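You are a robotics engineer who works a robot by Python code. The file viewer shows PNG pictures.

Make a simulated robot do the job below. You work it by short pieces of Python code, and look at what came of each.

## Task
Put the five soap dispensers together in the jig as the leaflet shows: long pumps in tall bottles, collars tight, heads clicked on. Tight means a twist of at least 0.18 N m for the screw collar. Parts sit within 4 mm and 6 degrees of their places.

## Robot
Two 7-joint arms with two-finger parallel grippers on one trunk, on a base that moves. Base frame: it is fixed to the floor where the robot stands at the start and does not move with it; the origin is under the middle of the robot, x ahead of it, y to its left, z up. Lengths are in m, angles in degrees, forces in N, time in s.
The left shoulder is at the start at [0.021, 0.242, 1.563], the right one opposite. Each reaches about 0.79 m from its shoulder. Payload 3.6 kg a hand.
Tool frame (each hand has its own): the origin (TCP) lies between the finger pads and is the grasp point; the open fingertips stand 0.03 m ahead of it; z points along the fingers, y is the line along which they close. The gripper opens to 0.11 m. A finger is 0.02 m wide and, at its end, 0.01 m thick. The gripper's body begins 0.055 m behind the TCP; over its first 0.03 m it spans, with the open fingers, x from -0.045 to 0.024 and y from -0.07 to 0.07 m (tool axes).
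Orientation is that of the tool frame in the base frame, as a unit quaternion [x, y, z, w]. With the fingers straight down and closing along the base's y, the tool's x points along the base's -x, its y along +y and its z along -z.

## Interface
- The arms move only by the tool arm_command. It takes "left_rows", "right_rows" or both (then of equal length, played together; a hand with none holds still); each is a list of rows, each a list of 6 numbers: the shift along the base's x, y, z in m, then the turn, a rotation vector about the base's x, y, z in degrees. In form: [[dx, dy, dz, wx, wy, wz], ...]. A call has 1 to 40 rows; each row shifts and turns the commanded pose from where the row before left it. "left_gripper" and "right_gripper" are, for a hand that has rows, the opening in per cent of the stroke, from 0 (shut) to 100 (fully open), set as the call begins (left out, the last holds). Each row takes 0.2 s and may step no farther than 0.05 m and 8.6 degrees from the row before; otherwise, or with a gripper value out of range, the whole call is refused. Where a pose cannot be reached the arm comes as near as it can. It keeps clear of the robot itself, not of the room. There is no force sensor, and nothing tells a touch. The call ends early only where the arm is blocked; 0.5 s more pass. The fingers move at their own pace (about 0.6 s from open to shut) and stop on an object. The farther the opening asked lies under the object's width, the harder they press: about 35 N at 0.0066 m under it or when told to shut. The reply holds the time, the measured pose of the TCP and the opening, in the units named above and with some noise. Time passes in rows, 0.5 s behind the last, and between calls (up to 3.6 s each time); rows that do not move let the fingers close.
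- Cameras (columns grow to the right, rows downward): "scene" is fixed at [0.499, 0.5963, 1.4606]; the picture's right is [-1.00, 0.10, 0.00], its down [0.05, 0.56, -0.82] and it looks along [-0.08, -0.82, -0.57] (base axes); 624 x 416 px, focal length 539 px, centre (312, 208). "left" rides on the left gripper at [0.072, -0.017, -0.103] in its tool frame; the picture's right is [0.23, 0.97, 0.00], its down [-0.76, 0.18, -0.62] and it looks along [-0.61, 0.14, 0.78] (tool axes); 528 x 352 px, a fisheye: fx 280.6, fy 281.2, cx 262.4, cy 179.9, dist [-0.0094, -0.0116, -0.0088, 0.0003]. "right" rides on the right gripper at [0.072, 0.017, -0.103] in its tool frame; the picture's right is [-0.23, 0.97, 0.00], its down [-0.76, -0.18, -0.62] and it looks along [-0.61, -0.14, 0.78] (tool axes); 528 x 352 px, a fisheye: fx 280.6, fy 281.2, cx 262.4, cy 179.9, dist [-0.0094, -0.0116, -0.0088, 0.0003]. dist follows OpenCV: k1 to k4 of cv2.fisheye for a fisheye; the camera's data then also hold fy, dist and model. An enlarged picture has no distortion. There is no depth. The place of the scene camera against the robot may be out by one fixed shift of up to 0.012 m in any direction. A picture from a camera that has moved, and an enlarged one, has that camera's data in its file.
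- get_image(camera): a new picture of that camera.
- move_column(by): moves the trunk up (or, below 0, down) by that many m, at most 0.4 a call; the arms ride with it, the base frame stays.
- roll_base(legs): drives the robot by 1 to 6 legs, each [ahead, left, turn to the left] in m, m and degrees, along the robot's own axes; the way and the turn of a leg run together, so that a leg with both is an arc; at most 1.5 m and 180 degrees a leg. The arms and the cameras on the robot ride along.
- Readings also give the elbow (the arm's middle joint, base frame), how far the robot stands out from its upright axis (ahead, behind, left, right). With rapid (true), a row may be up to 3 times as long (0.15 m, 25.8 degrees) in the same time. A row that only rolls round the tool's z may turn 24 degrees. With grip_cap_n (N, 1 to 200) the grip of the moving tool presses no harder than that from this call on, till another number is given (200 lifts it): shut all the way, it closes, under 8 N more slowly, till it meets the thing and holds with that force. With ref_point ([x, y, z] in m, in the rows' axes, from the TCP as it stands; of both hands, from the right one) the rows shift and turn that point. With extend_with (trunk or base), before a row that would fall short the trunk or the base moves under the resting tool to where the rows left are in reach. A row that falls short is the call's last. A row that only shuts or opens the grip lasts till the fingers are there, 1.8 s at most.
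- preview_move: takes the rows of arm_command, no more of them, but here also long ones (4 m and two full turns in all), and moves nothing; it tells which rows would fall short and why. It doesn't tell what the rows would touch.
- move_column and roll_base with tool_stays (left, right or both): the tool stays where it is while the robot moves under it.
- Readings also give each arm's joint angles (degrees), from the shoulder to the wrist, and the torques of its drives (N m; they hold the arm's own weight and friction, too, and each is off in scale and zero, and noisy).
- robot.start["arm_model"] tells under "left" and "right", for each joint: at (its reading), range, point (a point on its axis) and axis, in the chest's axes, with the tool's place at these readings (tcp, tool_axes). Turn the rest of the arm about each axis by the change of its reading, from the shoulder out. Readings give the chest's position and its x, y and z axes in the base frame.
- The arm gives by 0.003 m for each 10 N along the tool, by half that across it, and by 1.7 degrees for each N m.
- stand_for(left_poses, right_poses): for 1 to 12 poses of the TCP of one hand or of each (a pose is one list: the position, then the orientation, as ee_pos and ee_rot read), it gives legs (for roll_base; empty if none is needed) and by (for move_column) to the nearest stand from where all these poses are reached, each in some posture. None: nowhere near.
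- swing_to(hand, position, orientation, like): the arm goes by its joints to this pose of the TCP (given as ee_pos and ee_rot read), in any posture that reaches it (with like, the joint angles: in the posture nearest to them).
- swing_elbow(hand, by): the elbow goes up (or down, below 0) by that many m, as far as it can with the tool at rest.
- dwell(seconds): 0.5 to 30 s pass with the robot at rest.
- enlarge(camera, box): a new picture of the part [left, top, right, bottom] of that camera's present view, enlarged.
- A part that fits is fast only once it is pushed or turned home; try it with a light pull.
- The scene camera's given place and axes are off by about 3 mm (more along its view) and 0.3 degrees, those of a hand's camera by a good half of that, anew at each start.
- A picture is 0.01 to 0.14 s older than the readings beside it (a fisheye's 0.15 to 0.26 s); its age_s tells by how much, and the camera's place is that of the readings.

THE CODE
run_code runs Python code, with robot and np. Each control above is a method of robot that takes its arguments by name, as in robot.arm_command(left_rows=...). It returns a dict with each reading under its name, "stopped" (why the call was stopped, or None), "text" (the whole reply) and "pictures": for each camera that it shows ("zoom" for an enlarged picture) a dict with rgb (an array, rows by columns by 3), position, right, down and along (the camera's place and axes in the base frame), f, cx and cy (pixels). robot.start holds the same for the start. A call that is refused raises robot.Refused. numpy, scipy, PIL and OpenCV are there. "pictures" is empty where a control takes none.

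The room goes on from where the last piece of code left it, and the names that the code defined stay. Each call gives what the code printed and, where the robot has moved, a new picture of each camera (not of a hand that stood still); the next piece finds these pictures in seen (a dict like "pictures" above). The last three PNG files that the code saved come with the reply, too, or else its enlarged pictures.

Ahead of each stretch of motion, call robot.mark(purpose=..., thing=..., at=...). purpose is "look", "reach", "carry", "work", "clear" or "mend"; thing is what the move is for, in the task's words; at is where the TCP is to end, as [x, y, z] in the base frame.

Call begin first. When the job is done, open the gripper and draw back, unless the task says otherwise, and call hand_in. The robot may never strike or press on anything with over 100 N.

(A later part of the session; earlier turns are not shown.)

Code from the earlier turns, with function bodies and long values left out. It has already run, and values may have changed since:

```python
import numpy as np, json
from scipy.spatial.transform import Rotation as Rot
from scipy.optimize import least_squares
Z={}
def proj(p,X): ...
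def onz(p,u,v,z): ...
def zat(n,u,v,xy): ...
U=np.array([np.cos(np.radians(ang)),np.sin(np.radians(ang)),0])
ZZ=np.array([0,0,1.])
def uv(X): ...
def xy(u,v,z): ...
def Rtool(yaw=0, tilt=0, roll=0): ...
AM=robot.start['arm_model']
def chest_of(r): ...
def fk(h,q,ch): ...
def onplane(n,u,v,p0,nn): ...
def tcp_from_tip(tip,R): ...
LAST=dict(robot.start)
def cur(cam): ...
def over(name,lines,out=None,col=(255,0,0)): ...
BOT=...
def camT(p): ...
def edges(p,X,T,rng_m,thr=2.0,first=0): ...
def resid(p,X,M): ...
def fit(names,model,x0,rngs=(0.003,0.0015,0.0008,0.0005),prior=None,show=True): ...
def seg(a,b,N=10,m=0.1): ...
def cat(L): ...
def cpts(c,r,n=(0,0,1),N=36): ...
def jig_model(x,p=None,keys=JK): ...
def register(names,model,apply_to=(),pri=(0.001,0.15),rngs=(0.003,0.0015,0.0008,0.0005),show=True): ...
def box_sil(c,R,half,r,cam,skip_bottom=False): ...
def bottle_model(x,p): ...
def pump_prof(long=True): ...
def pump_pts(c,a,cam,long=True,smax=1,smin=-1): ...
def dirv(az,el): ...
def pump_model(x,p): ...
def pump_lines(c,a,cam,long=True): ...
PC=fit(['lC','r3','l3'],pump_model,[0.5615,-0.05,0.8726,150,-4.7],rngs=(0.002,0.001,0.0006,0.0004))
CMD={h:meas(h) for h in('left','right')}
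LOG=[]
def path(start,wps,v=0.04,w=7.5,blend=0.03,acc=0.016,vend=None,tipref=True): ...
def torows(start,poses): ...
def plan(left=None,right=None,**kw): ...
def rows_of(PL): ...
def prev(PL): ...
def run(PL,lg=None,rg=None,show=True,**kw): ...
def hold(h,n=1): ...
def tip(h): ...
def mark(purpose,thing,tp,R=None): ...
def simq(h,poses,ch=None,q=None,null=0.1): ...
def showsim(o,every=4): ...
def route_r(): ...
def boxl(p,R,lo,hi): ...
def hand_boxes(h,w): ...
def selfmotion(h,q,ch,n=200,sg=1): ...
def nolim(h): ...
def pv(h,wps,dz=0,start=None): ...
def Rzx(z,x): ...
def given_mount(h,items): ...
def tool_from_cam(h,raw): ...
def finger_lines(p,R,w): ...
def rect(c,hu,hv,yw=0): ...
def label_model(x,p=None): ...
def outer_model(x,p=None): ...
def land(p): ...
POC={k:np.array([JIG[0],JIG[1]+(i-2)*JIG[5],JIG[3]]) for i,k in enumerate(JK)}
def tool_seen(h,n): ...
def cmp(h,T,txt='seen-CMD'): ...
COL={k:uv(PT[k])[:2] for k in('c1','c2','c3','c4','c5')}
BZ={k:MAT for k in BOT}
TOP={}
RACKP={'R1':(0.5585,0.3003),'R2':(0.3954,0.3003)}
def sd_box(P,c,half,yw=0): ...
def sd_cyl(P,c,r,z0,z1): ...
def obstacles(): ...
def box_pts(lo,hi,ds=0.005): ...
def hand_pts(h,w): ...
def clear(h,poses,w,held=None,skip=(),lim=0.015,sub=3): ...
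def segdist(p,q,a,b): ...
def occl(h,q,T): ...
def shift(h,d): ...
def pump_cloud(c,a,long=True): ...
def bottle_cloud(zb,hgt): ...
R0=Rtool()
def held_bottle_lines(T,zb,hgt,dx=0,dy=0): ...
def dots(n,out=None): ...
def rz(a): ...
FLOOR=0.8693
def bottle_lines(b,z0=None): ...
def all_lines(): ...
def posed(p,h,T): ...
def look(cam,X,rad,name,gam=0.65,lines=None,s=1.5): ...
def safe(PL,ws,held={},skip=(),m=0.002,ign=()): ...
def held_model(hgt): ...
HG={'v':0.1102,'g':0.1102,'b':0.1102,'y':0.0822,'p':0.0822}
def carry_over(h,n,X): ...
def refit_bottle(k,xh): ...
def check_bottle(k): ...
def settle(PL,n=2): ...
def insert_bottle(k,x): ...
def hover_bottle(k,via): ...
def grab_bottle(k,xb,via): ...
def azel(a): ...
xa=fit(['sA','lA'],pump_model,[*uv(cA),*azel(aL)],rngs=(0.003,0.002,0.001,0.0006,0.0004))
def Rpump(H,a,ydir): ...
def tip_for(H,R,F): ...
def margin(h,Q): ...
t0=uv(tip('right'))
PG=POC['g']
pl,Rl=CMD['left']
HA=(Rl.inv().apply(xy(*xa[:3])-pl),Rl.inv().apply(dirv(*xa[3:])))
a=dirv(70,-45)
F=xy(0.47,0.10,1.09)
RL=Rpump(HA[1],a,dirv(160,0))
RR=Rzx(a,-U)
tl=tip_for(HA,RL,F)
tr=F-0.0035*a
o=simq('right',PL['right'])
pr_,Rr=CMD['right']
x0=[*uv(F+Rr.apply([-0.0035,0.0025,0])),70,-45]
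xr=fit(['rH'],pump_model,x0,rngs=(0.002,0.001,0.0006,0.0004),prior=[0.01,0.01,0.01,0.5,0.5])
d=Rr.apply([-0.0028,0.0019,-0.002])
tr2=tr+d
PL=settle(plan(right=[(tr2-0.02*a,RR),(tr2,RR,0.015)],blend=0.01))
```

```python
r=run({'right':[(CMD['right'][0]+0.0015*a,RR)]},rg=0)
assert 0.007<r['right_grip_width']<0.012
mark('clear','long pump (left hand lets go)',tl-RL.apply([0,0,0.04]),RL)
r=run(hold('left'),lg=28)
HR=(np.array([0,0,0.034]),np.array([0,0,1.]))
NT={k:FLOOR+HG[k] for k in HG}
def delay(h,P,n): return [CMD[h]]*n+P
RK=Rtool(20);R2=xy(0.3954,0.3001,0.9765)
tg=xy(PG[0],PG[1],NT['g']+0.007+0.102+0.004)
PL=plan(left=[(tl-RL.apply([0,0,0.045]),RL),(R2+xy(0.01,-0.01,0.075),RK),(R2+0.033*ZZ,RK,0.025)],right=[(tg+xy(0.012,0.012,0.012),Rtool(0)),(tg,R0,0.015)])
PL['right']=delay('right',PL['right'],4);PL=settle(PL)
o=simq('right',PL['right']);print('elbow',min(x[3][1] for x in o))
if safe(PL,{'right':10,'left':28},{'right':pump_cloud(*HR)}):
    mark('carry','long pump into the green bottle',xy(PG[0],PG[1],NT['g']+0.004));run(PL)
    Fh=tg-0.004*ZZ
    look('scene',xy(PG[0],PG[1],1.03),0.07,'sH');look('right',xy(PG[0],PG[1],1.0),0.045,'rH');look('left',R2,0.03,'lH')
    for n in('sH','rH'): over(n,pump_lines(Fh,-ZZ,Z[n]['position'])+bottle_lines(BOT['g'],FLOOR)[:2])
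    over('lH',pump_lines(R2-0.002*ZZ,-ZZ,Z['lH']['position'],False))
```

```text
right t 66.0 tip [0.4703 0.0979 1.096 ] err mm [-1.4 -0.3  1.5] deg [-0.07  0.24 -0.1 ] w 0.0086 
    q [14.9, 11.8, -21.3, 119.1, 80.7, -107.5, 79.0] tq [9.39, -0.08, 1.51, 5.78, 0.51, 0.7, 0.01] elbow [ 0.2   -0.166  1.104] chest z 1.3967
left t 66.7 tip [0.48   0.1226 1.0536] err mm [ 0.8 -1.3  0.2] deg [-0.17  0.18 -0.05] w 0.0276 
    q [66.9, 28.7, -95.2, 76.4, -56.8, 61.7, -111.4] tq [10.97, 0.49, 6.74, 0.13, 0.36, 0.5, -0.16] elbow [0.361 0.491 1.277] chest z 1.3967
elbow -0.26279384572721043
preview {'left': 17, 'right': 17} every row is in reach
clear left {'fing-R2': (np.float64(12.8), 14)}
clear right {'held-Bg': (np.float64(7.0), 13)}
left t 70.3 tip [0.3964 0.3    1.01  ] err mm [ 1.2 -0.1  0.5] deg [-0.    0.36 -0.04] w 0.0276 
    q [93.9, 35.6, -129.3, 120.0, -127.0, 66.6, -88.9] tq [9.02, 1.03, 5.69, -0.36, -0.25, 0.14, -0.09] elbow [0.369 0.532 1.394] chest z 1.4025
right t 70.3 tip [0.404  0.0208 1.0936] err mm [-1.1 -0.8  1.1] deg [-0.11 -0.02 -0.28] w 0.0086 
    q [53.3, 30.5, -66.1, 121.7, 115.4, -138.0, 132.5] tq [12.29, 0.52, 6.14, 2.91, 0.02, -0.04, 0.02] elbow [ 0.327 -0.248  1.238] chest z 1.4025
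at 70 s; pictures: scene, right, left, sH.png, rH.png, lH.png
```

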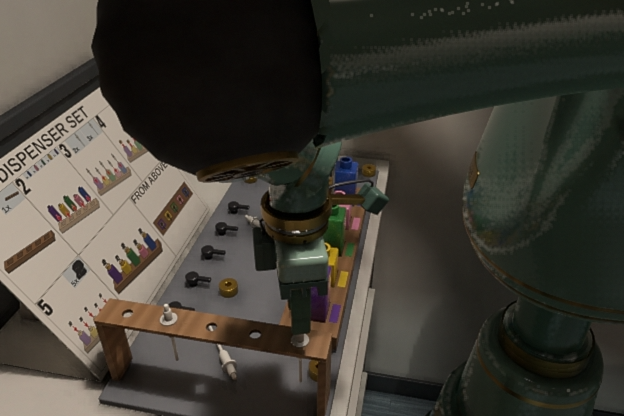

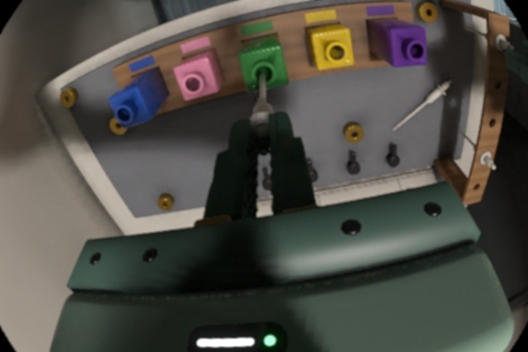

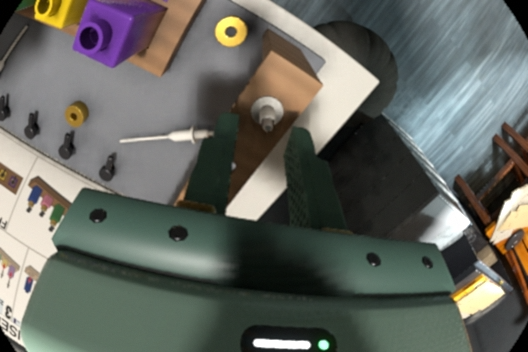

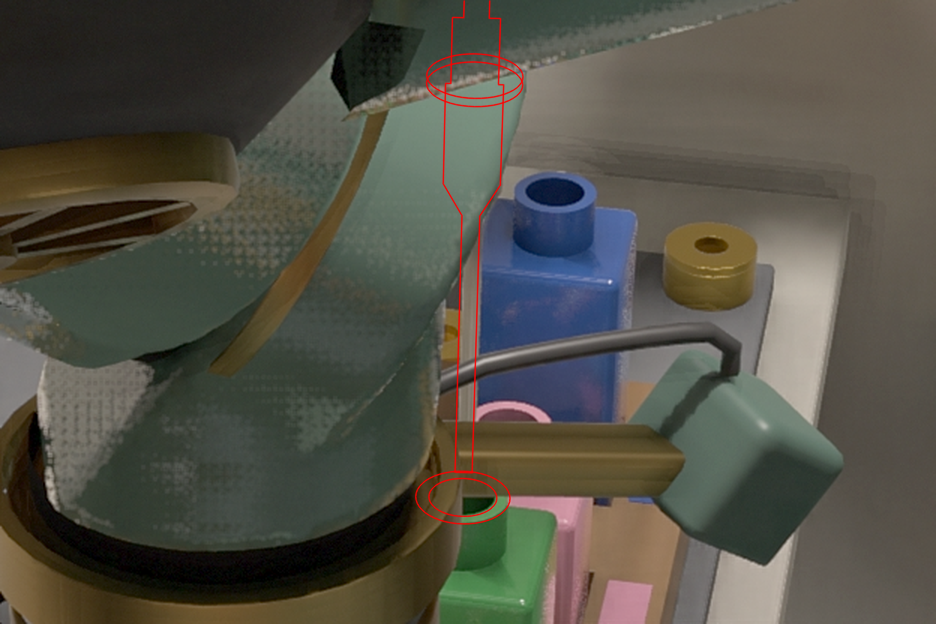

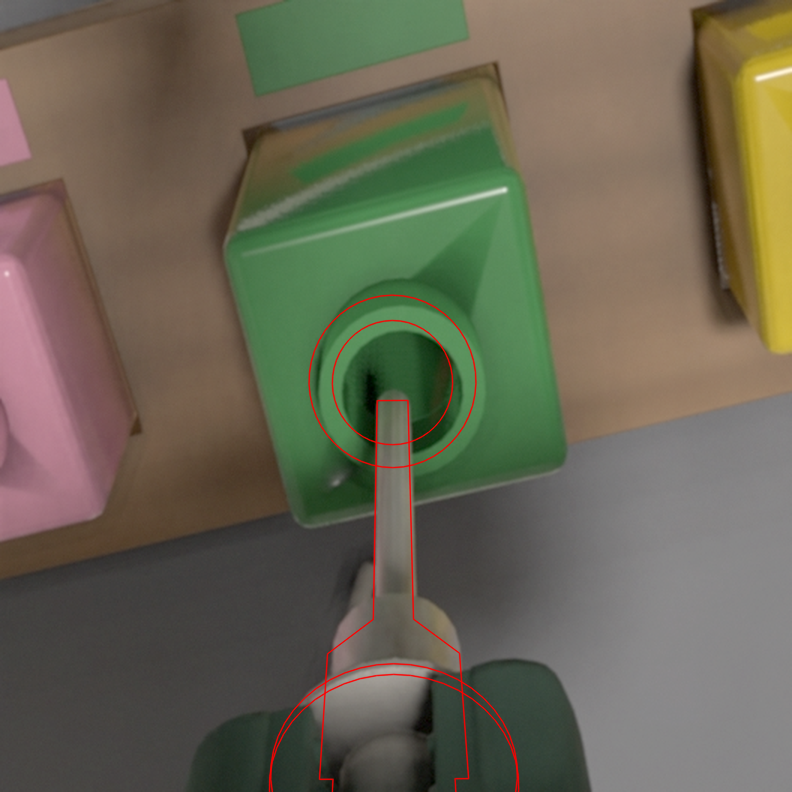

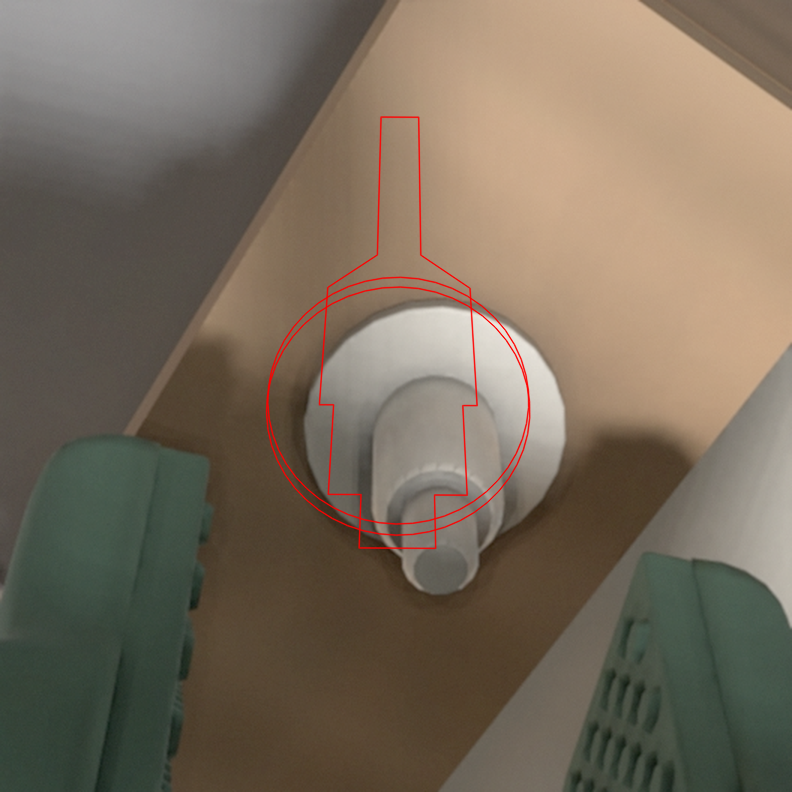

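```python
def neck_model(x,p): return cat([cpts(xy(*x[:3]),0.0111),cpts(xy(*x[:3]),0.008)])
def vpump_model(smax):
    return lambda x,p: pump_pts(xy(*x[:3]),-ZZ,p['position'],smax=smax)
xn=fit(['rH'],neck_model,[*uv(onz('rH',403,391,NT['g']))],rngs=(0.001,0.0006,0.0004),prior=[0.005,0.005,0.0003])
print('neck offset',(xn[:2]-PG[:2])*1000)
xp=fit(['rH'],pump_model,[*uv(Fh),0,-89.9],rngs=(0.001,0.0006,0.0004),prior=[0.002,0.002,0.0005,100,1])
print('tube tip',uv(xy(*xp[:3])+0.102*dirv(*xp[3:])),uv(onz('rH',394,397,Fh[2]-0.101)))
x2=fit(['lH'],vpump_model(0),[*uv(onz('lH',436,428,0.9765))[:2],0.9745],rngs=(0.001,0.0006,0.0004),prior=[0.005,0.005,0.0005])
print('R2',x2,'stem top z',zat('lH',440,568,xy(*x2)))
over('lH',pump_lines(xy(*x2),-ZZ,Z['lH']['position'],False));dots('lH')
for h in('left','right'):
    E=np.array([np.r_[uv(np.array(L[h+'_ee_pos'])-c[0])*1000,uv((Rot.from_quat(L[h+'_ee_rot'])*c[1].inv()).as_rotvec(degrees=True))] for hh,c,L in LOG if hh==h][-(20 if h=='right' else 4):]);print(h,E.mean(0),E.std(0))
```

```text
fit ['rH'] [0.4067 0.0227 0.9795] n 71 inl 1.00 med 0.02mm
neck offset [1.5652 0.9746]
fit ['rH'] [  0.4007   0.0229   1.0975  -6.2575 -90.3517] n 101 inl 0.95 med 0.05mm
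tube tip [0.4001 0.023  0.9955] [0.4045 0.0221 0.9875]
fit ['lH'] [0.3954 0.3037 0.9737] n 62 inl 0.95 med 0.04mm
R2 [0.3954 0.3037 0.9737] stem top z [0.4675 0.1732 0.9984]
left [ 0.9537 -1.0289 -0.1769  0.0227  0.1964 -0.0593] [0.145  0.532  0.6053 0.2051 0.1308 0.0279]
right [-0.6461  0.4152  0.9165 -0.0152 -0.0292 -0.21  ] [0.6462 0.6991 0.8795 0.0989 0.1373 0.1978]
at 70 s; pictures: lH.png
```

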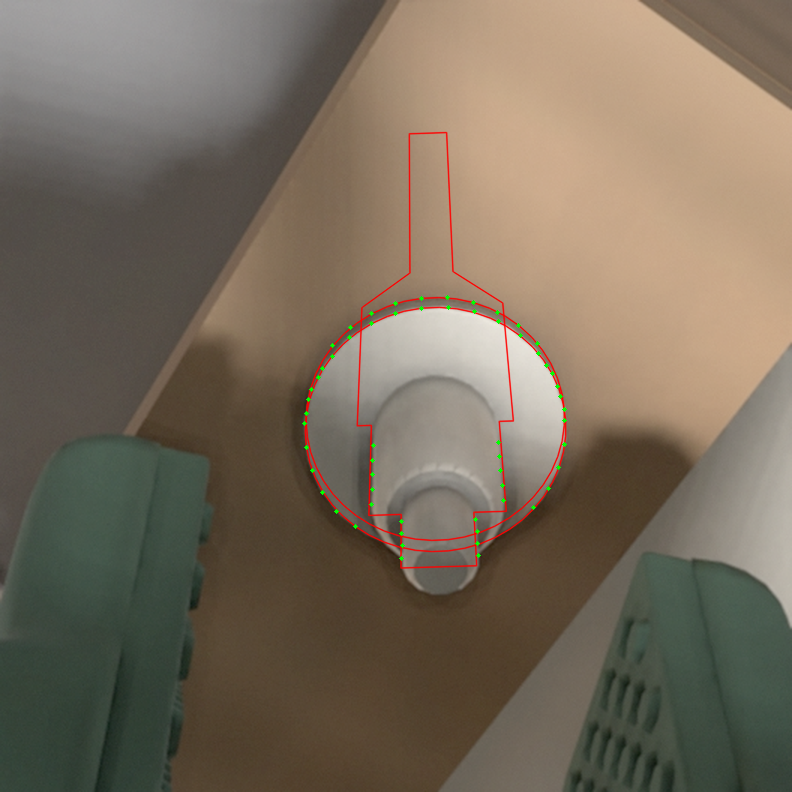

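```python
dl=xy(0.001,-0.001,-0.0002);dr=xy(-0.00065,0.0004,0.0006)
shift('left',dl);shift('right',dr)
tgn=tip('right')+xy(0.0018,0.0007,0);tgn[2]=0
R2c=xy(x2[0],x2[1],0.978)+dl
PL=plan(left=[(R2c+0.02*ZZ,RK),(R2c,RK,0.015)],right=[(tgn+(tip('right')[2]-0.006)*ZZ,R0,0.01),(tgn+(NT['g']+0.045)*ZZ,R0,0.025),(tgn+(NT['g']+0.0038)*ZZ,R0,0.012)],blend=0.008)
PL=settle(PL,1)
if prev(PL):
    mark('carry','long pump into the green bottle',tgn+(NT['g']+0.004)*ZZ);run(PL,lg=22)
    look('right',xy(PG[0],PG[1],0.98),0.03,'rH',lines=pump_lines(xy(PG[0],PG[1],NT['g']),-ZZ,posed(cur('right'),'right',CMD['right'])['position'])[:2]);look('left',R2c,0.03,'lH',lines=[])
```

```text
preview {'left': 9, 'right': 9} every row is in reach
left t 72.2 tip [0.3966 0.3023 0.9784] err mm [ 0.5 -0.4  0.6] deg [-0.    0.36 -0.04] w 0.0219 
    q [89.5, 34.6, -130.3, 116.2, -129.7, 63.9, -88.1] tq [8.39, 0.43, 5.35, -0.15, -0.29, 0.13, -0.09] elbow [0.371 0.531 1.375] chest z 1.4024
right t 72.2 tip [0.4062 0.0235 0.9865] err mm [-0.1  0.7  3.2] deg [ 0.02 -0.11 -0.28] w 0.0086 
    q [33.6, 26.3, -59.9, 111.1, 87.8, -128.7, 111.1] tq [8.29, 0.55, 2.98, 3.52, 0.14, 0.05, 0.05] elbow [ 0.268 -0.226  1.164] chest z 1.4024
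at 72 s; pictures: scene, right, left, rH.png, lH.png
```

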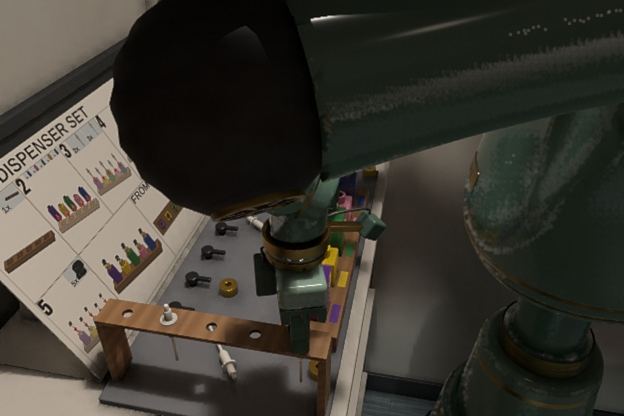

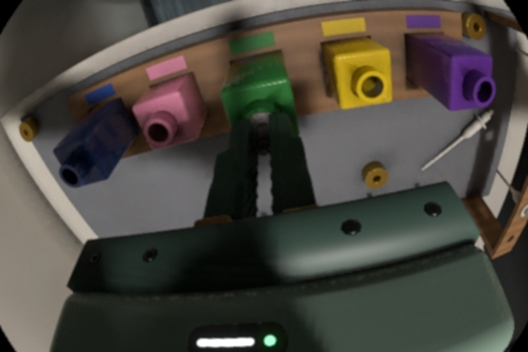

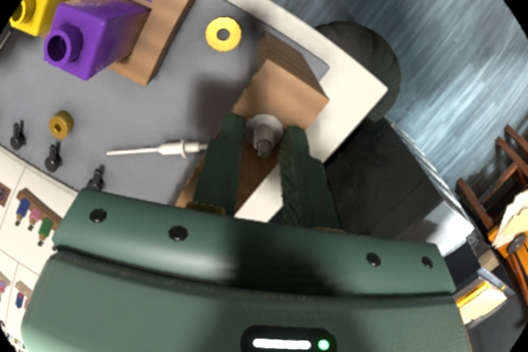

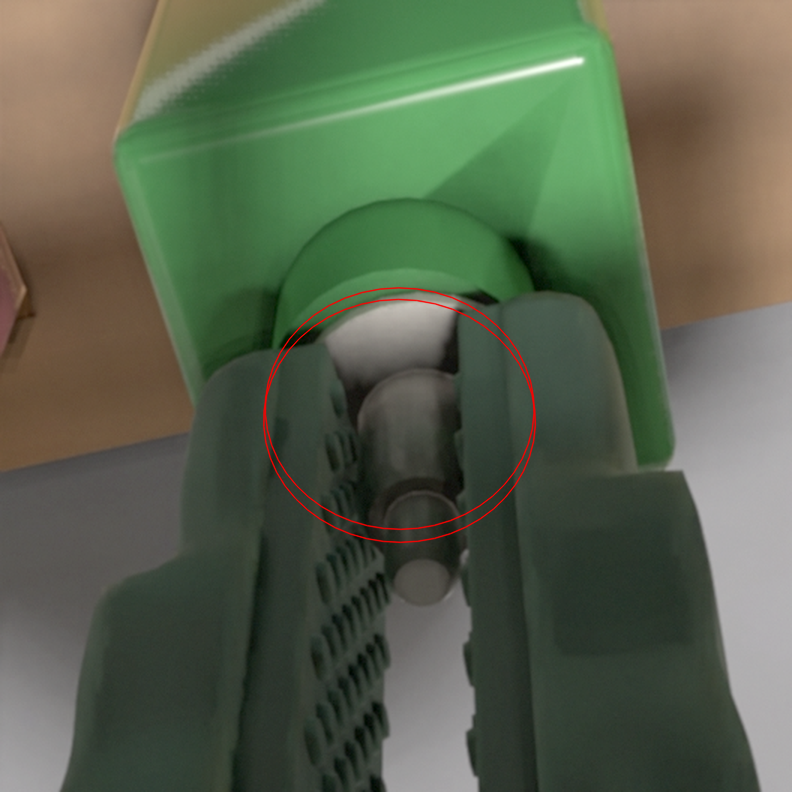

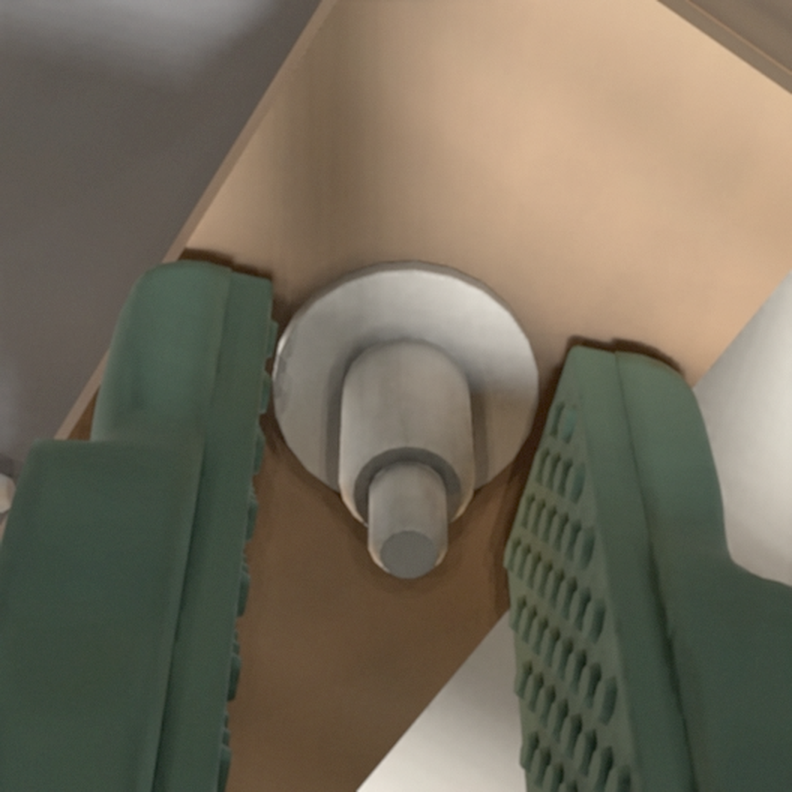

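```python
TOP['g']=(0.0111,0.025)
def lying_model(x,p): return pump_pts(xy(x[0],x[1],x[3]),dirv(x[2],x[4]),p['position'])
Z['s7b']=dict(Z['s7'])
xc=fit(['rC'],lying_model,[PC[0],PC[1],PC[3],0.8725,-4.6],rngs=(0.003,0.0015,0.0008,0.0004),prior=[0.01,0.01,5,0.0003,0.2])
xc2=fit(['s7b'],lying_model,[PC[0],PC[1],PC[3],0.8725,-4.6],rngs=(0.003,0.0015,0.0008,0.0005),prior=[0.01,0.01,5,0.0003,0.2])
PCf=(xc+xc2)/2;aC=dirv(PCf[2],-4.6);FC=xy(PCf[0],PCf[1],0.8725)
RC=Rtool(PCf[2]-180,4.6);print(RC.as_matrix().T@aC)
tipC=FC-0.0137*aC+RC.apply([0,0,0.007])
PY=POC['y'];HL=(np.array([0,0,0.034]),np.array([0,0,1.]))
t0=tip('right');tY=xy(PY[0],PY[1],NT['y']+0.007+0.074+0.004)
PL=plan(left=[(R2c+0.094*ZZ,RK,0.03),(xy(0.405,0.13,1.07),RK),(tY+0.012*ZZ,RK),(tY,RK,0.015)],
        right=[(t0+xy(0.004,0,0.03),R0,0.025),(xy(0.49,-0.015,1.005),Rtool(-10)),(tipC+0.07*ZZ,RC),(tipC-RC.apply([0,0,0.03]),RC,0.025)])
PL=settle(PL)
print(safe(PL,{'left':10,'right':22},{'left':pump_cloud(*HL,long=False)},skip=('R2',),ign=('held-beam',)))
# look ahead for the right arm
HC=(RC.inv().apply(FC-tcp_from_tip(tipC,RC)),RC.inv().apply(aC));PBl=POC['b']
for yw in(0,15,30):
    RI=Rpump(HC[1],-ZZ,dirv(yw+90,0));tI=tip_for(HC,RI,xy(PBl[0],PBl[1],NT['b']+0.109))
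    W=[(tipC+0.07*ZZ,RC),(tipC,RC),(tipC+0.03*ZZ,RC),(xy(0.53,-0.10,1.04),Rtool(-15,45)),(tI+xy(0.03,0,0.01),RI),(tI,RI),(tI-0.109*ZZ,RI)]
    print(yw,pv('right',W));o=simq('right',path(CMD['right'],W));print(np.round(o[-1][0]),o[-1][3],min(x[3][1] for x in o),margin('right',[x[0] for x in o]).round())
```

```text
fit ['rC'] [  0.5638  -0.0518 149.8264   0.8676  -4.6214] n 145 inl 0.97 med 0.07mm
fit ['s7b'] [  0.5597  -0.051  149.6035   0.8724  -4.6781] n 148 inl 0.57 med 0.27mm
[ 1. -0. -0.]
preview {'left': 13, 'right': 13} every row is in reach
clear left {'fing-beam': (np.float64(6.9), 0), 'fing-leg1': (np.float64(14.2), 0), 'held-beam': (np.float64(-2.8), 2), 'held-Bv': (np.float64(11.4), 7), 'held-By': (np.float64(5.8), 10)}
clear right {'fing-Bg': (np.float64(-1.1), 0)}
NOT SAFE - not run
False
0 every row is in reach
[ -2.  49. -69. 103. -63. -84. 151.] [ 0.0975 -0.33    1.1773] -0.3729231533079545 [64. 39. 76. 13. 77. 38. 21.]
15 every row is in reach
[ -0.  56. -70. 101. -79. -71. 159.] [ 0.1039 -0.3553  1.2051] -0.3972246336999861 [66. 39. 77. 13. 78. 38. 13.]
30 every row is in reach
[ 12.  62. -83.  98. -90. -67. 171.] [ 0.1351 -0.374   1.2345] -0.40862547682281336 [68. 39. 64. 14. 68. 38.  1.]
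at 72 s; pictures: scene
```

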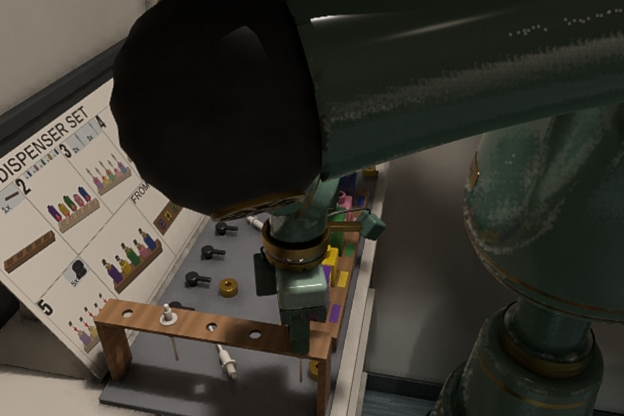

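```python
def ikw(h,p,R,q0,ch,W,it=30):
    q=np.array(q0,float);rg=AM[h]['rg'];Rm=R.as_matrix()
    for k in range(it):
        x,T,P,A=fk(h,q,ch);e=np.r_[p-x,0.2*Rot.from_matrix(Rm@T.T).as_rotvec()]
        if np.linalg.norm(e)<5e-5: break
        J=np.r_[np.cross(A,x-P).T,0.2*A.T];w=np.array(W,float)
        for rep in range(3):
            dq=np.degrees(w*(J.T@np.linalg.solve((J*w)@J.T+1e-5*np.eye(6),e)));m=np.abs(dq).max()
            if m>15: dq*=15/m
            bad=((q+dq<rg[:,0])|(q+dq>rg[:,1]))&(w>0)
            if not bad.any(): break
            w=w*~bad
        q=np.clip(q+dq,rg[:,0],rg[:,1])
    x,T,P,A=fk(h,q,ch);return q,np.linalg.norm(p-x),np.degrees(Rot.from_matrix(Rm@T.T).magnitude()),uv(P[3])
def simw(h,poses,W,q=None,ch=None):
    ch=ch or chest_of(LAST);q=LAST[h+'_joint angles'] if q is None else q;out=[]
    for p,R in poses: o=ikw(h,p,R,q,ch,W);q=o[0];out.append(o)
    return out
PAIRS=[]
for h in('right','left'):
    Ls=[(c,L) for hh,c,L in LOG if hh==h][1:]
    for (c0,L0),(c1,L1) in zip(Ls[:-1],Ls[1:]):
        if np.linalg.norm(c0[0]-c1[0])>0.04: PAIRS.append((h,c0,L0,c1,L1,path(c0,[(c1[0]+c1[1].apply([0,0,0.03]),c1[1])])))
def errs(W): return np.array([simw(h,Pp,W,L0[h+'_joint angles'],chest_of(L1))[-1][0][2]-L1[h+'_joint angles'][2] for h,c0,L0,c1,L1,Pp in PAIRS])
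print([h[0] for h,*_ in PAIRS]);print(np.round(errs(np.ones(7))))
s=least_squares(lambda v:np.r_[errs(np.exp(v)),v*0.5],np.zeros(7),diff_step=None,x_scale=1,max_nfev=12,loss='soft_l1',f_scale=3,jac='2-point');print(np.exp(s.x),np.round(s.fun[:-7]))
```

```text
['r', 'r', 'r', 'r', 'r', 'r', 'r', 'r', 'r', 'r', 'r', 'r', 'r', 'r', 'r', 'r', 'l', 'l', 'l']
[36. -9.  0.  3. -5. -0.  1. -1.  0. -1.  2.  0. -2. -4.  6.  1. -2. -1. -5.]
[0.7001 0.7758 1.8678 0.9592 1.1297 0.9016 0.9093] [33. -0.  0. -3. -1. -0. -1. -0.  0.  0.  3.  0. -1. -4.  4. -0. -3. -1. -6.]
at 72 s; pictures: none, as the robot has not moved
```

```python
WF=np.exp(s.x)
def simq(h,poses,ch=None,q=None,null=0): return simw(h,poses,WF,q,ch)
for yw in(-20,-10,0,15):
  for mid in[(0.53,-0.10,1.04,-15,45),(0.53,-0.05,1.05,-29,60),(0.55,-0.12,1.06,0,75)]:
    RI=Rpump(HC[1],-ZZ,dirv(yw+90,0));tI=tip_for(HC,RI,xy(PBl[0],PBl[1],NT['b']+0.109))
    W=[(tipC+0.07*ZZ,RC),(tipC,RC),(tipC+0.03*ZZ,RC),(xy(*mid[:3]),Rtool(*mid[3:])),(tI+xy(0.03,0,0.01),RI),(tI,RI),(tI-0.109*ZZ,RI)]
    o=simq('right',path(CMD['right'],W));print(yw,mid,np.round(o[-1][0]),o[-1][3],round(min(x[3][1] for x in o),3),margin('right',[x[0] for x in o]).round())
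  print(pv('right',W))
```

```text
-20 (0.53, -0.1, 1.04, -15, 45) [   4.   39.  -74.  101.  -39. -111.  152.] [ 0.1185 -0.2868  1.1431] -0.322 [70. 37. 73. 16. 78. 37. 20.]
-20 (0.53, -0.05, 1.05, -29, 60) [  14.   40.  -87.  101.  -26. -123.  161.] [ 0.1559 -0.2917  1.1521] -0.328 [80. 37. 60. 18. 78. 36. 11.]
-20 (0.55, -0.12, 1.06, 0, 75) [ -7.  35. -59. 101. -53. -97. 143.] [ 0.0751 -0.2719  1.1339] -0.338 [58. 37. 88. 18. 78. 37. 29.]
every row is in reach
-10 (0.53, -0.1, 1.04, -15, 45) [   4.   45.  -76.  103.  -48. -101.  152.] [ 0.1183 -0.3125  1.1624] -0.351 [70. 37. 71. 14. 78. 37. 20.]
-10 (0.53, -0.05, 1.05, -29, 60) [  18.   46.  -95.  103.  -34. -115.  161.] [ 0.1649 -0.3152  1.1733] -0.354 [84. 37. 52. 16. 78. 37. 11.]
-10 (0.55, -0.12, 1.06, 0, 75) [ -6.  42. -62. 103. -59. -90. 146.] [ 0.0806 -0.3022  1.1541] -0.341 [59. 37. 85. 16. 78. 37. 26.]
every row is in reach
0 (0.53, -0.1, 1.04, -15, 45) [  4.  50. -77. 103. -58. -90. 153.] [ 0.1171 -0.3339  1.182 ] -0.374 [70. 36. 70. 13. 78. 37. 19.]
0 (0.53, -0.05, 1.05, -29, 60) [  22.   51. -101.  103.  -43. -106.  162.] [ 0.1719 -0.3347  1.1945] -0.376 [88. 37. 46. 16. 78. 37. 10.]
0 (0.55, -0.12, 1.06, 0, 75) [ -5.  48. -65. 103. -66. -81. 149.] [ 0.0873 -0.3272  1.1749] -0.368 [60. 37. 82. 16. 78. 37. 23.]
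every row is in reach
15 (0.53, -0.1, 1.04, -15, 45) [  4.  57. -75. 101. -76. -74. 160.] [ 0.115  -0.3573  1.2082] -0.398 [70. 37. 72. 13. 78. 37. 12.]
15 (0.53, -0.05, 1.05, -29, 60) [  28.   57. -107.  101.  -59.  -92.  166.] [ 0.1777 -0.3568  1.2235] -0.398 [93. 37. 40. 16. 78. 37.  6.]
15 (0.55, -0.12, 1.06, 0, 75) [ -2.  56. -67. 101. -81. -70. 159.] [ 0.0983 -0.3541  1.2035] -0.395 [62. 37. 80. 18. 78. 37. 13.]
every row is in reach
at 72 s; pictures: scene
```

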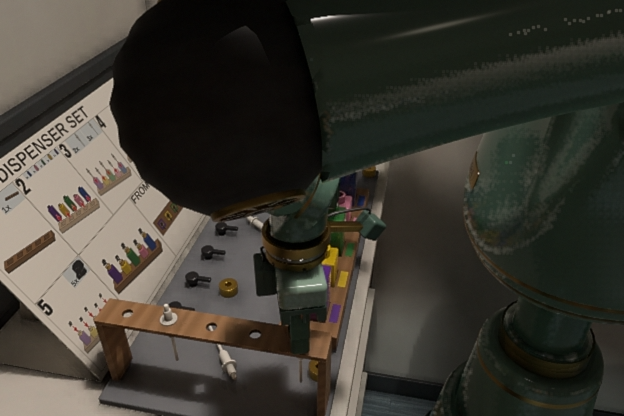

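```python
def lowest(h,q,ch=None):
    ch=ch or chest_of(LAST);o=selfmotion(h,q,ch,n=60,sg=-1);i=int(np.argmin([x[3][2] for x in o]));return o[i]
o=simq('right',PL['right']);qh=o[-1][0];print('hover',np.round(qh),o[-1][3])
lo=lowest('right',qh);print('lowest',np.round(lo[0]),lo[3])
for yw in(-15,-8,0):
  for mid in[(0.53,-0.10,1.04,-15,45),(0.55,-0.12,1.06,0,75)]:
    RI=Rpump(HC[1],-ZZ,dirv(yw+90,0));tI=tip_for(HC,RI,xy(PBl[0],PBl[1],NT['b']+0.109))
    W=[(tipC,RC),(tipC+0.03*ZZ,RC),(xy(*mid[:3]),Rtool(*mid[3:])),(tI+xy(0.03,0,0.01),RI),(tI,RI),(tI-0.109*ZZ,RI)]
    o=simq('right',path(PL['right'][-1],W),q=lo[0]);print(yw,mid,np.round(o[-1][0]),o[-1][3],round(min(x[3][1] for x in o),3),margin('right',[x[0] for x in o]).round())
    C1=COL['c1'];W2=[(tI-0.109*ZZ-RI.apply([0,0,0.03]),RI),(xy(0.38,-0.2,1.02),Rtool(0,45)),(xy(C1[0],C1[1],0.93),R0),(xy(C1[0],C1[1],0.864),R0),(xy(C1[0],C1[1],0.95),R0),(xy(0.405,-0.2,1.02),R0),(xy(0.405,-0.1276,1.02),R0),(xy(0.405,-0.1276,0.97),R0)]
    o2=simq('right',path((tcp_from_tip(W[-1][0],RI),RI),W2),q=o[-1][0]);print('     then c1',np.round([x[3][1] for x in o2][::3],2),margin('right',[x[0] for x in o2]).round())
```

```text
hover [ 39.  15. -45.  62.  61. -98.  90.] [ 0.3009 -0.1723  1.1707]
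lowest [  29.   -4.   -7.   62.   31. -105.   72.] [ 0.2712 -0.0885  1.1418]
-15 (0.53, -0.1, 1.04, -15, 45) [-24.  25. -33. 102. -83. -66. 135.] [-0.0035 -0.2276  1.1296] -0.252 [ 38.  20. 114.  15.  81.  56.  37.]
     then c1 [-0.23 -0.28 -0.36 -0.41 -0.4  -0.37 -0.39 -0.36 -0.33] [ 28.  48. 100.   7.  69.  47.  36.]
-15 (0.55, -0.12, 1.06, 0, 75) [ -31.   11.  -18.  102. -105.  -48.  137.] [-0.0406 -0.1644  1.1266] -0.248 [ 29.  20. 124.  17.  59.  59.  35.]
     then c1 [-0.16 -0.17 -0.31 -0.38 -0.39 -0.36 -0.38 -0.35 -0.33] [ 23.  34. 103.   7.  59.  44.  34.]
-8 (0.53, -0.1, 1.04, -15, 45) [-26.  27. -30. 103. -91. -57. 139.] [-0.011  -0.2412  1.1388] -0.265 [ 34.  20. 117.  14.  73.  56.  33.]
     then c1 [-0.24 -0.28 -0.36 -0.41 -0.4  -0.37 -0.39 -0.36 -0.33] [ 26.  50. 100.   7.  69.  47.  33.]
-8 (0.55, -0.12, 1.06, 0, 75) [ -32.   16.  -17.  103. -110.  -43.  142.] [-0.0418 -0.19    1.1333] -0.249 [ 27.  20. 124.  16.  54.  59.  30.]
     then c1 [-0.19 -0.16 -0.32 -0.38 -0.39 -0.36 -0.39 -0.35 -0.33] [ 22.  33. 103.   7.  54.  45.  29.]
0 (0.53, -0.1, 1.04, -15, 45) [ -29.   29.  -25.  103. -103.  -47.  146.] [-0.019  -0.2516  1.1477] -0.273 [ 29.  20. 122.  13.  61.  56.  26.]
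     then c1 [-0.25 -0.26 -0.36 -0.4  -0.4  -0.37 -0.39 -0.35 -0.33] [ 23.  52. 101.   7.  60.  46.  25.]
0 (0.55, -0.12, 1.06, 0, 75) [ -31.   24.  -19.  103. -113.  -41.  149.] [-0.0344 -0.2276  1.1433] -0.249 [ 26.  20. 124.  16.  51.  59.  23.]
     then c1 [-0.23 -0.18 -0.34 -0.39 -0.39 -0.37 -0.39 -0.35 -0.33] [ 22.  36. 102.   7.  50.  46.  22.]
at 72 s; pictures: none, as the robot has not moved
```

```python
TOP={'g':[(0.0105,0.002),(0.0052,0.016),(0.003,0.0245)]}
_obs0=obstacles
def obstacles():
    global TOP
    T_=TOP;TOP={};O=_obs0();TOP=T_
    for k,L in TOP.items():
        b=BOT[k];zt=BZ[k]+b[3]
        O['T'+k]=lambda P,b=b,zt=zt,L=L:np.min([sd_cyl(P,b,e[0],zt+(e[2] if len(e)>2 else 0),zt+e[1]) for e in L],0)
    return O
if safe(PL,{'left':10,'right':22},{'left':pump_cloud(*HL,long=False)},skip=('R2',),ign=('held-beam',)):
    mark('reach','short pump in the rack',R2c)
    r=run({**hold('left'),**hold('right')},lg=0,rg=22)
    assert 0.007<r['left_grip_width']<0.012
    del RACKP['R2']
    mark('carry','short pump into the yellow bottle',xy(PY[0],PY[1],NT['y']+0.004));run(PL)
    look('left',xy(PY[0],PY[1],0.965),0.04,'lH',lines=[]);over('lH',pump_lines(tY-0.004*ZZ,-ZZ,Z['lH']['position'],False)+bottle_lines(BOT['y'],FLOOR)[:2])
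    look('right',FC+0.02*aC,0.05,'rC',lines=[]);over('rC',pump_lines(FC,aC,Z['rC']['position']))
```

```text
preview {'left': 13, 'right': 13} every row is in reach
Traceback (most recent call last):
  File "code67", line 11, in <module>
    if safe(PL,{'left':10,'right':22},{'left':pump_cloud(*HL,long=False)},skip=('R2',),ign=('held-beam',)):
       ~~~~^^^^^^^^^^^^^^^^^^^^^^^^^^^^^^^^^^^^^^^^^^^^^^^^^^^^^^^^^^^^^^^^^^^^^^^^^^^^^^^^^^^^^^^^^^^^^^^
  File "code45", line 5, in safe
    c=clear(h,PL[h],ws[h],held.get(h),skip)
  File "code35", line 44, in clear
    d=f(P).min()
      ~^^^
  File "code35", line 18, in <lambda>
    z0=BZ[k];O['B'+k]=lambda P,b=b,z0=z0,k=k:np.minimum(sd_box(P,(b[0],b[1],z0+(b[3]-0.014)/2),(0.0206,0.0206,(b[3]-0.014)/2),b[2]),sd_cyl(P,b,TOP.get(k,(0.011,0))[0],z0,z0+b[3]+TOP.get(k,(0,0))[1]))
                                                                                                                                                                          ~~~~~~~^~~~~~~~~~~~~~~~~~~~
TypeError: unsupported operand type(s) for +: 'float' and 'tuple'
at 72 s; pictures: scene
```

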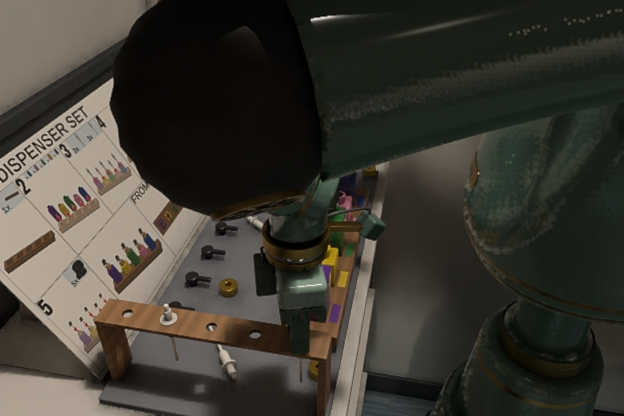

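```python
STACK=dict(TOP);TOP={}
PUMPTOP=STACK['g']
def obstacles():
    O=_obs0()
    for k,L in STACK.items():
        b=BOT[k];zt=BZ[k]+b[3]
        O['T'+k]=lambda P,b=b,zt=zt,L=L:np.min([sd_cyl(P,b,e[0],zt+(e[2] if len(e)>2 else 0),zt+e[1]) for e in L],0)
    return O
if safe(PL,{'left':10,'right':22},{'left':pump_cloud(*HL,long=False)},skip=('R2',),ign=('held-beam',)):
    mark('reach','short pump in the rack',R2c)
    r=run({**hold('left'),**hold('right')},lg=0,rg=22)
    assert 0.007<r['left_grip_width']<0.012
    del RACKP['R2']
    mark('carry','short pump into the yellow bottle',xy(PY[0],PY[1],NT['y']+0.004));run(PL)
    look('left',xy(PY[0],PY[1],0.965),0.04,'lH',lines=[]);over('lH',pump_lines(tY-0.004*ZZ,-ZZ,Z['lH']['position'],False)+bottle_lines(BOT['y'],FLOOR)[:2])
    look('right',FC+0.02*aC,0.05,'rC',lines=[]);over('rC',pump_lines(FC,aC,Z['rC']['position']))
```

```text
preview {'left': 13, 'right': 13} every row is in reach
clear left {'fing-beam': (np.float64(6.9), 0), 'fing-leg1': (np.float64(14.2), 0), 'held-beam': (np.float64(-2.8), 2), 'held-Bv': (np.float64(11.4), 7), 'held-By': (np.float64(5.8), 10)}
clear right {'fing-Bg': (np.float64(7.1), 0), 'fing-Tg': (np.float64(4.8), 0)}
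left t 72.8 tip [0.3971 0.3023 0.9789] err mm [ 1.  -0.4  1.1] deg [-0.    0.36 -0.04] w 0.0085 
    q [89.6, 34.7, -130.3, 116.3, -129.7, 63.9, -88.1] tq [8.83, 1.03, 5.43, -0.08, -0.29, 0.14, -0.08] elbow [0.371 0.531 1.375] chest z 1.4014
right t 72.8 tip [0.4047 0.0228 0.9836] err mm [-1.6  0.1  0.3] deg [-0.11 -0.02 -0.17] w 0.0225 
    q [33.3, 26.2, -60.0, 111.0, 87.3, -128.4, 110.8] tq [10.19, 0.86, 5.0, 5.02, 0.01, 0.0, 0.02] elbow [ 0.267 -0.23   1.161] chest z 1.4014
left t 75.5 tip [0.4046 0.0969 1.0356] err mm [-0.4  0.5 -0.9] deg [-0.    0.36 -0.04] w 0.0085 
    q [90.5, 2.0, -116.5, 98.5, -115.8, 75.3, -83.4] tq [10.36, 0.85, 6.74, -1.0, -0.3, 0.16, -0.07] elbow [0.413 0.356 1.386] chest z 1.4032
right t 75.5 tip [ 0.5708 -0.0571  0.8965] err mm [-1.1  0.2 -0. ] deg [-0.07  0.2  -0.2 ] w 0.0225 
    q [40.3, 16.9, -50.2, 62.9, 64.4, -96.2, 91.9] tq [13.92, 1.41, 4.14, 5.01, -0.08, 0.02, -0.01] elbow [ 0.305 -0.18   1.178] chest z 1.4032
at 76 s; pictures: scene, right, left, lH.png, rC.png
```

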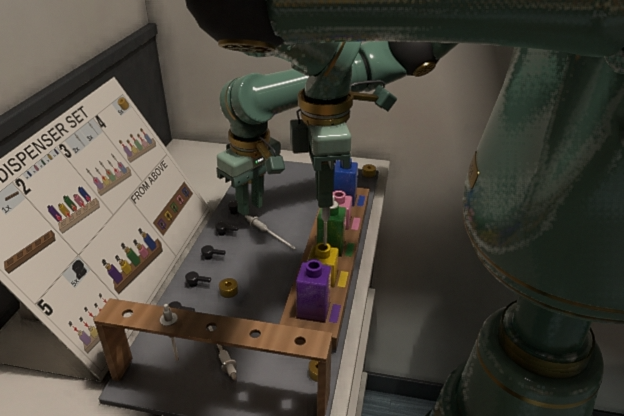

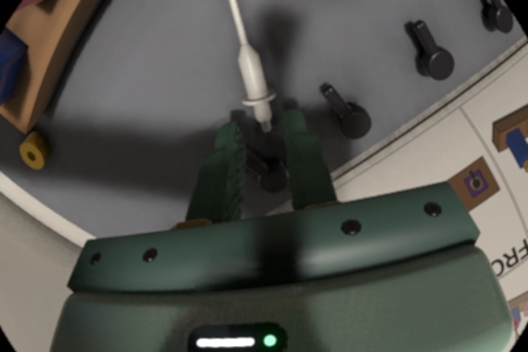

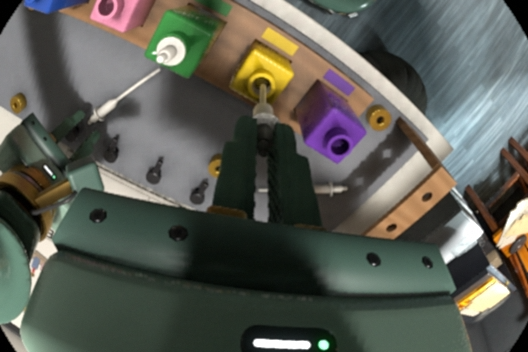

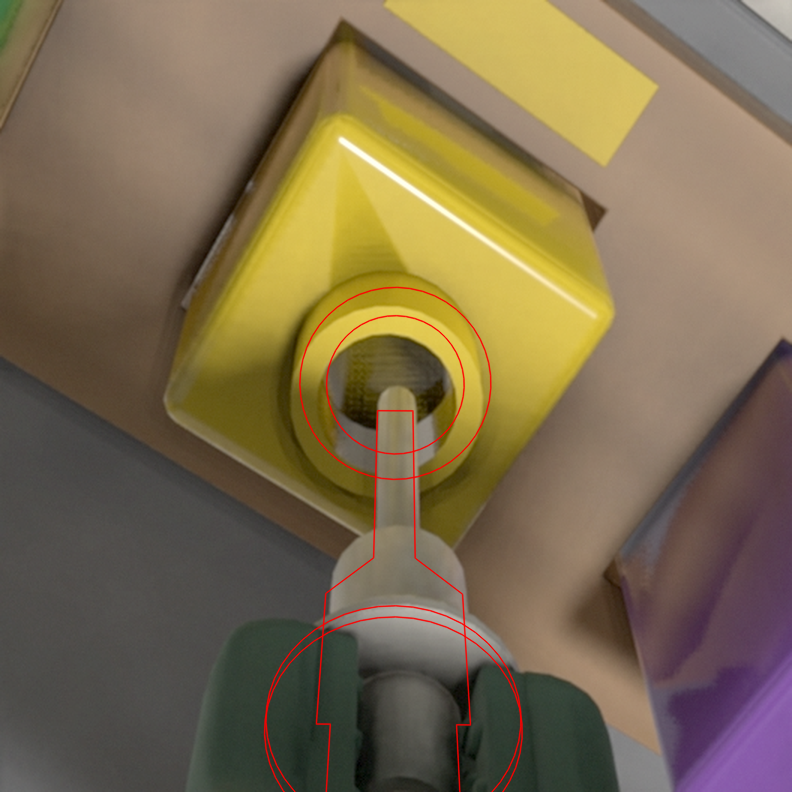

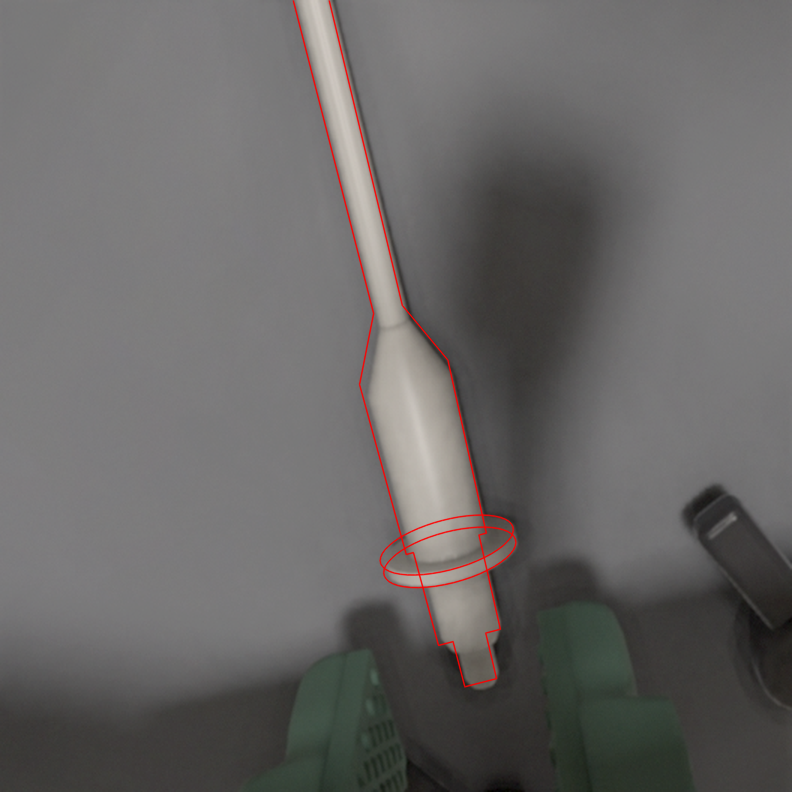

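```python
xn=fit(['lH'],neck_model,[*uv(onz('lH',390,402,NT['y']))],rngs=(0.001,0.0006,0.0004),prior=[0.005,0.005,0.0003]);print('neck',(xn[:2]-PY[:2])*1000)
print('tube tip',(uv(onz('lH',398,403,tY[2]-0.004-0.074))[:2]-PY[:2])*1000)
look('scene',xy(PY[0],PY[1]-0.02,0.99),0.055,'sH',s=2);over('sH',pump_lines(tY-0.004*ZZ,-ZZ,Z['sH']['position'],False)+bottle_lines(BOT['y'],FLOOR)[:2]+pump_lines(xy(PG[0],PG[1],NT['g']),-ZZ,Z['sH']['position'])[:2])
look('left',xy(PG[0],PG[1],0.985),0.03,'lG',lines=[])
```

```text
fit ['lH'] [0.4065 0.0961 0.955 ] n 71 inl 0.99 med 0.03mm
neck [ 1.4023 -0.2797]
tube tip [-0.5962  0.049 ]
at 76 s; pictures: sH.png, lG.png
```

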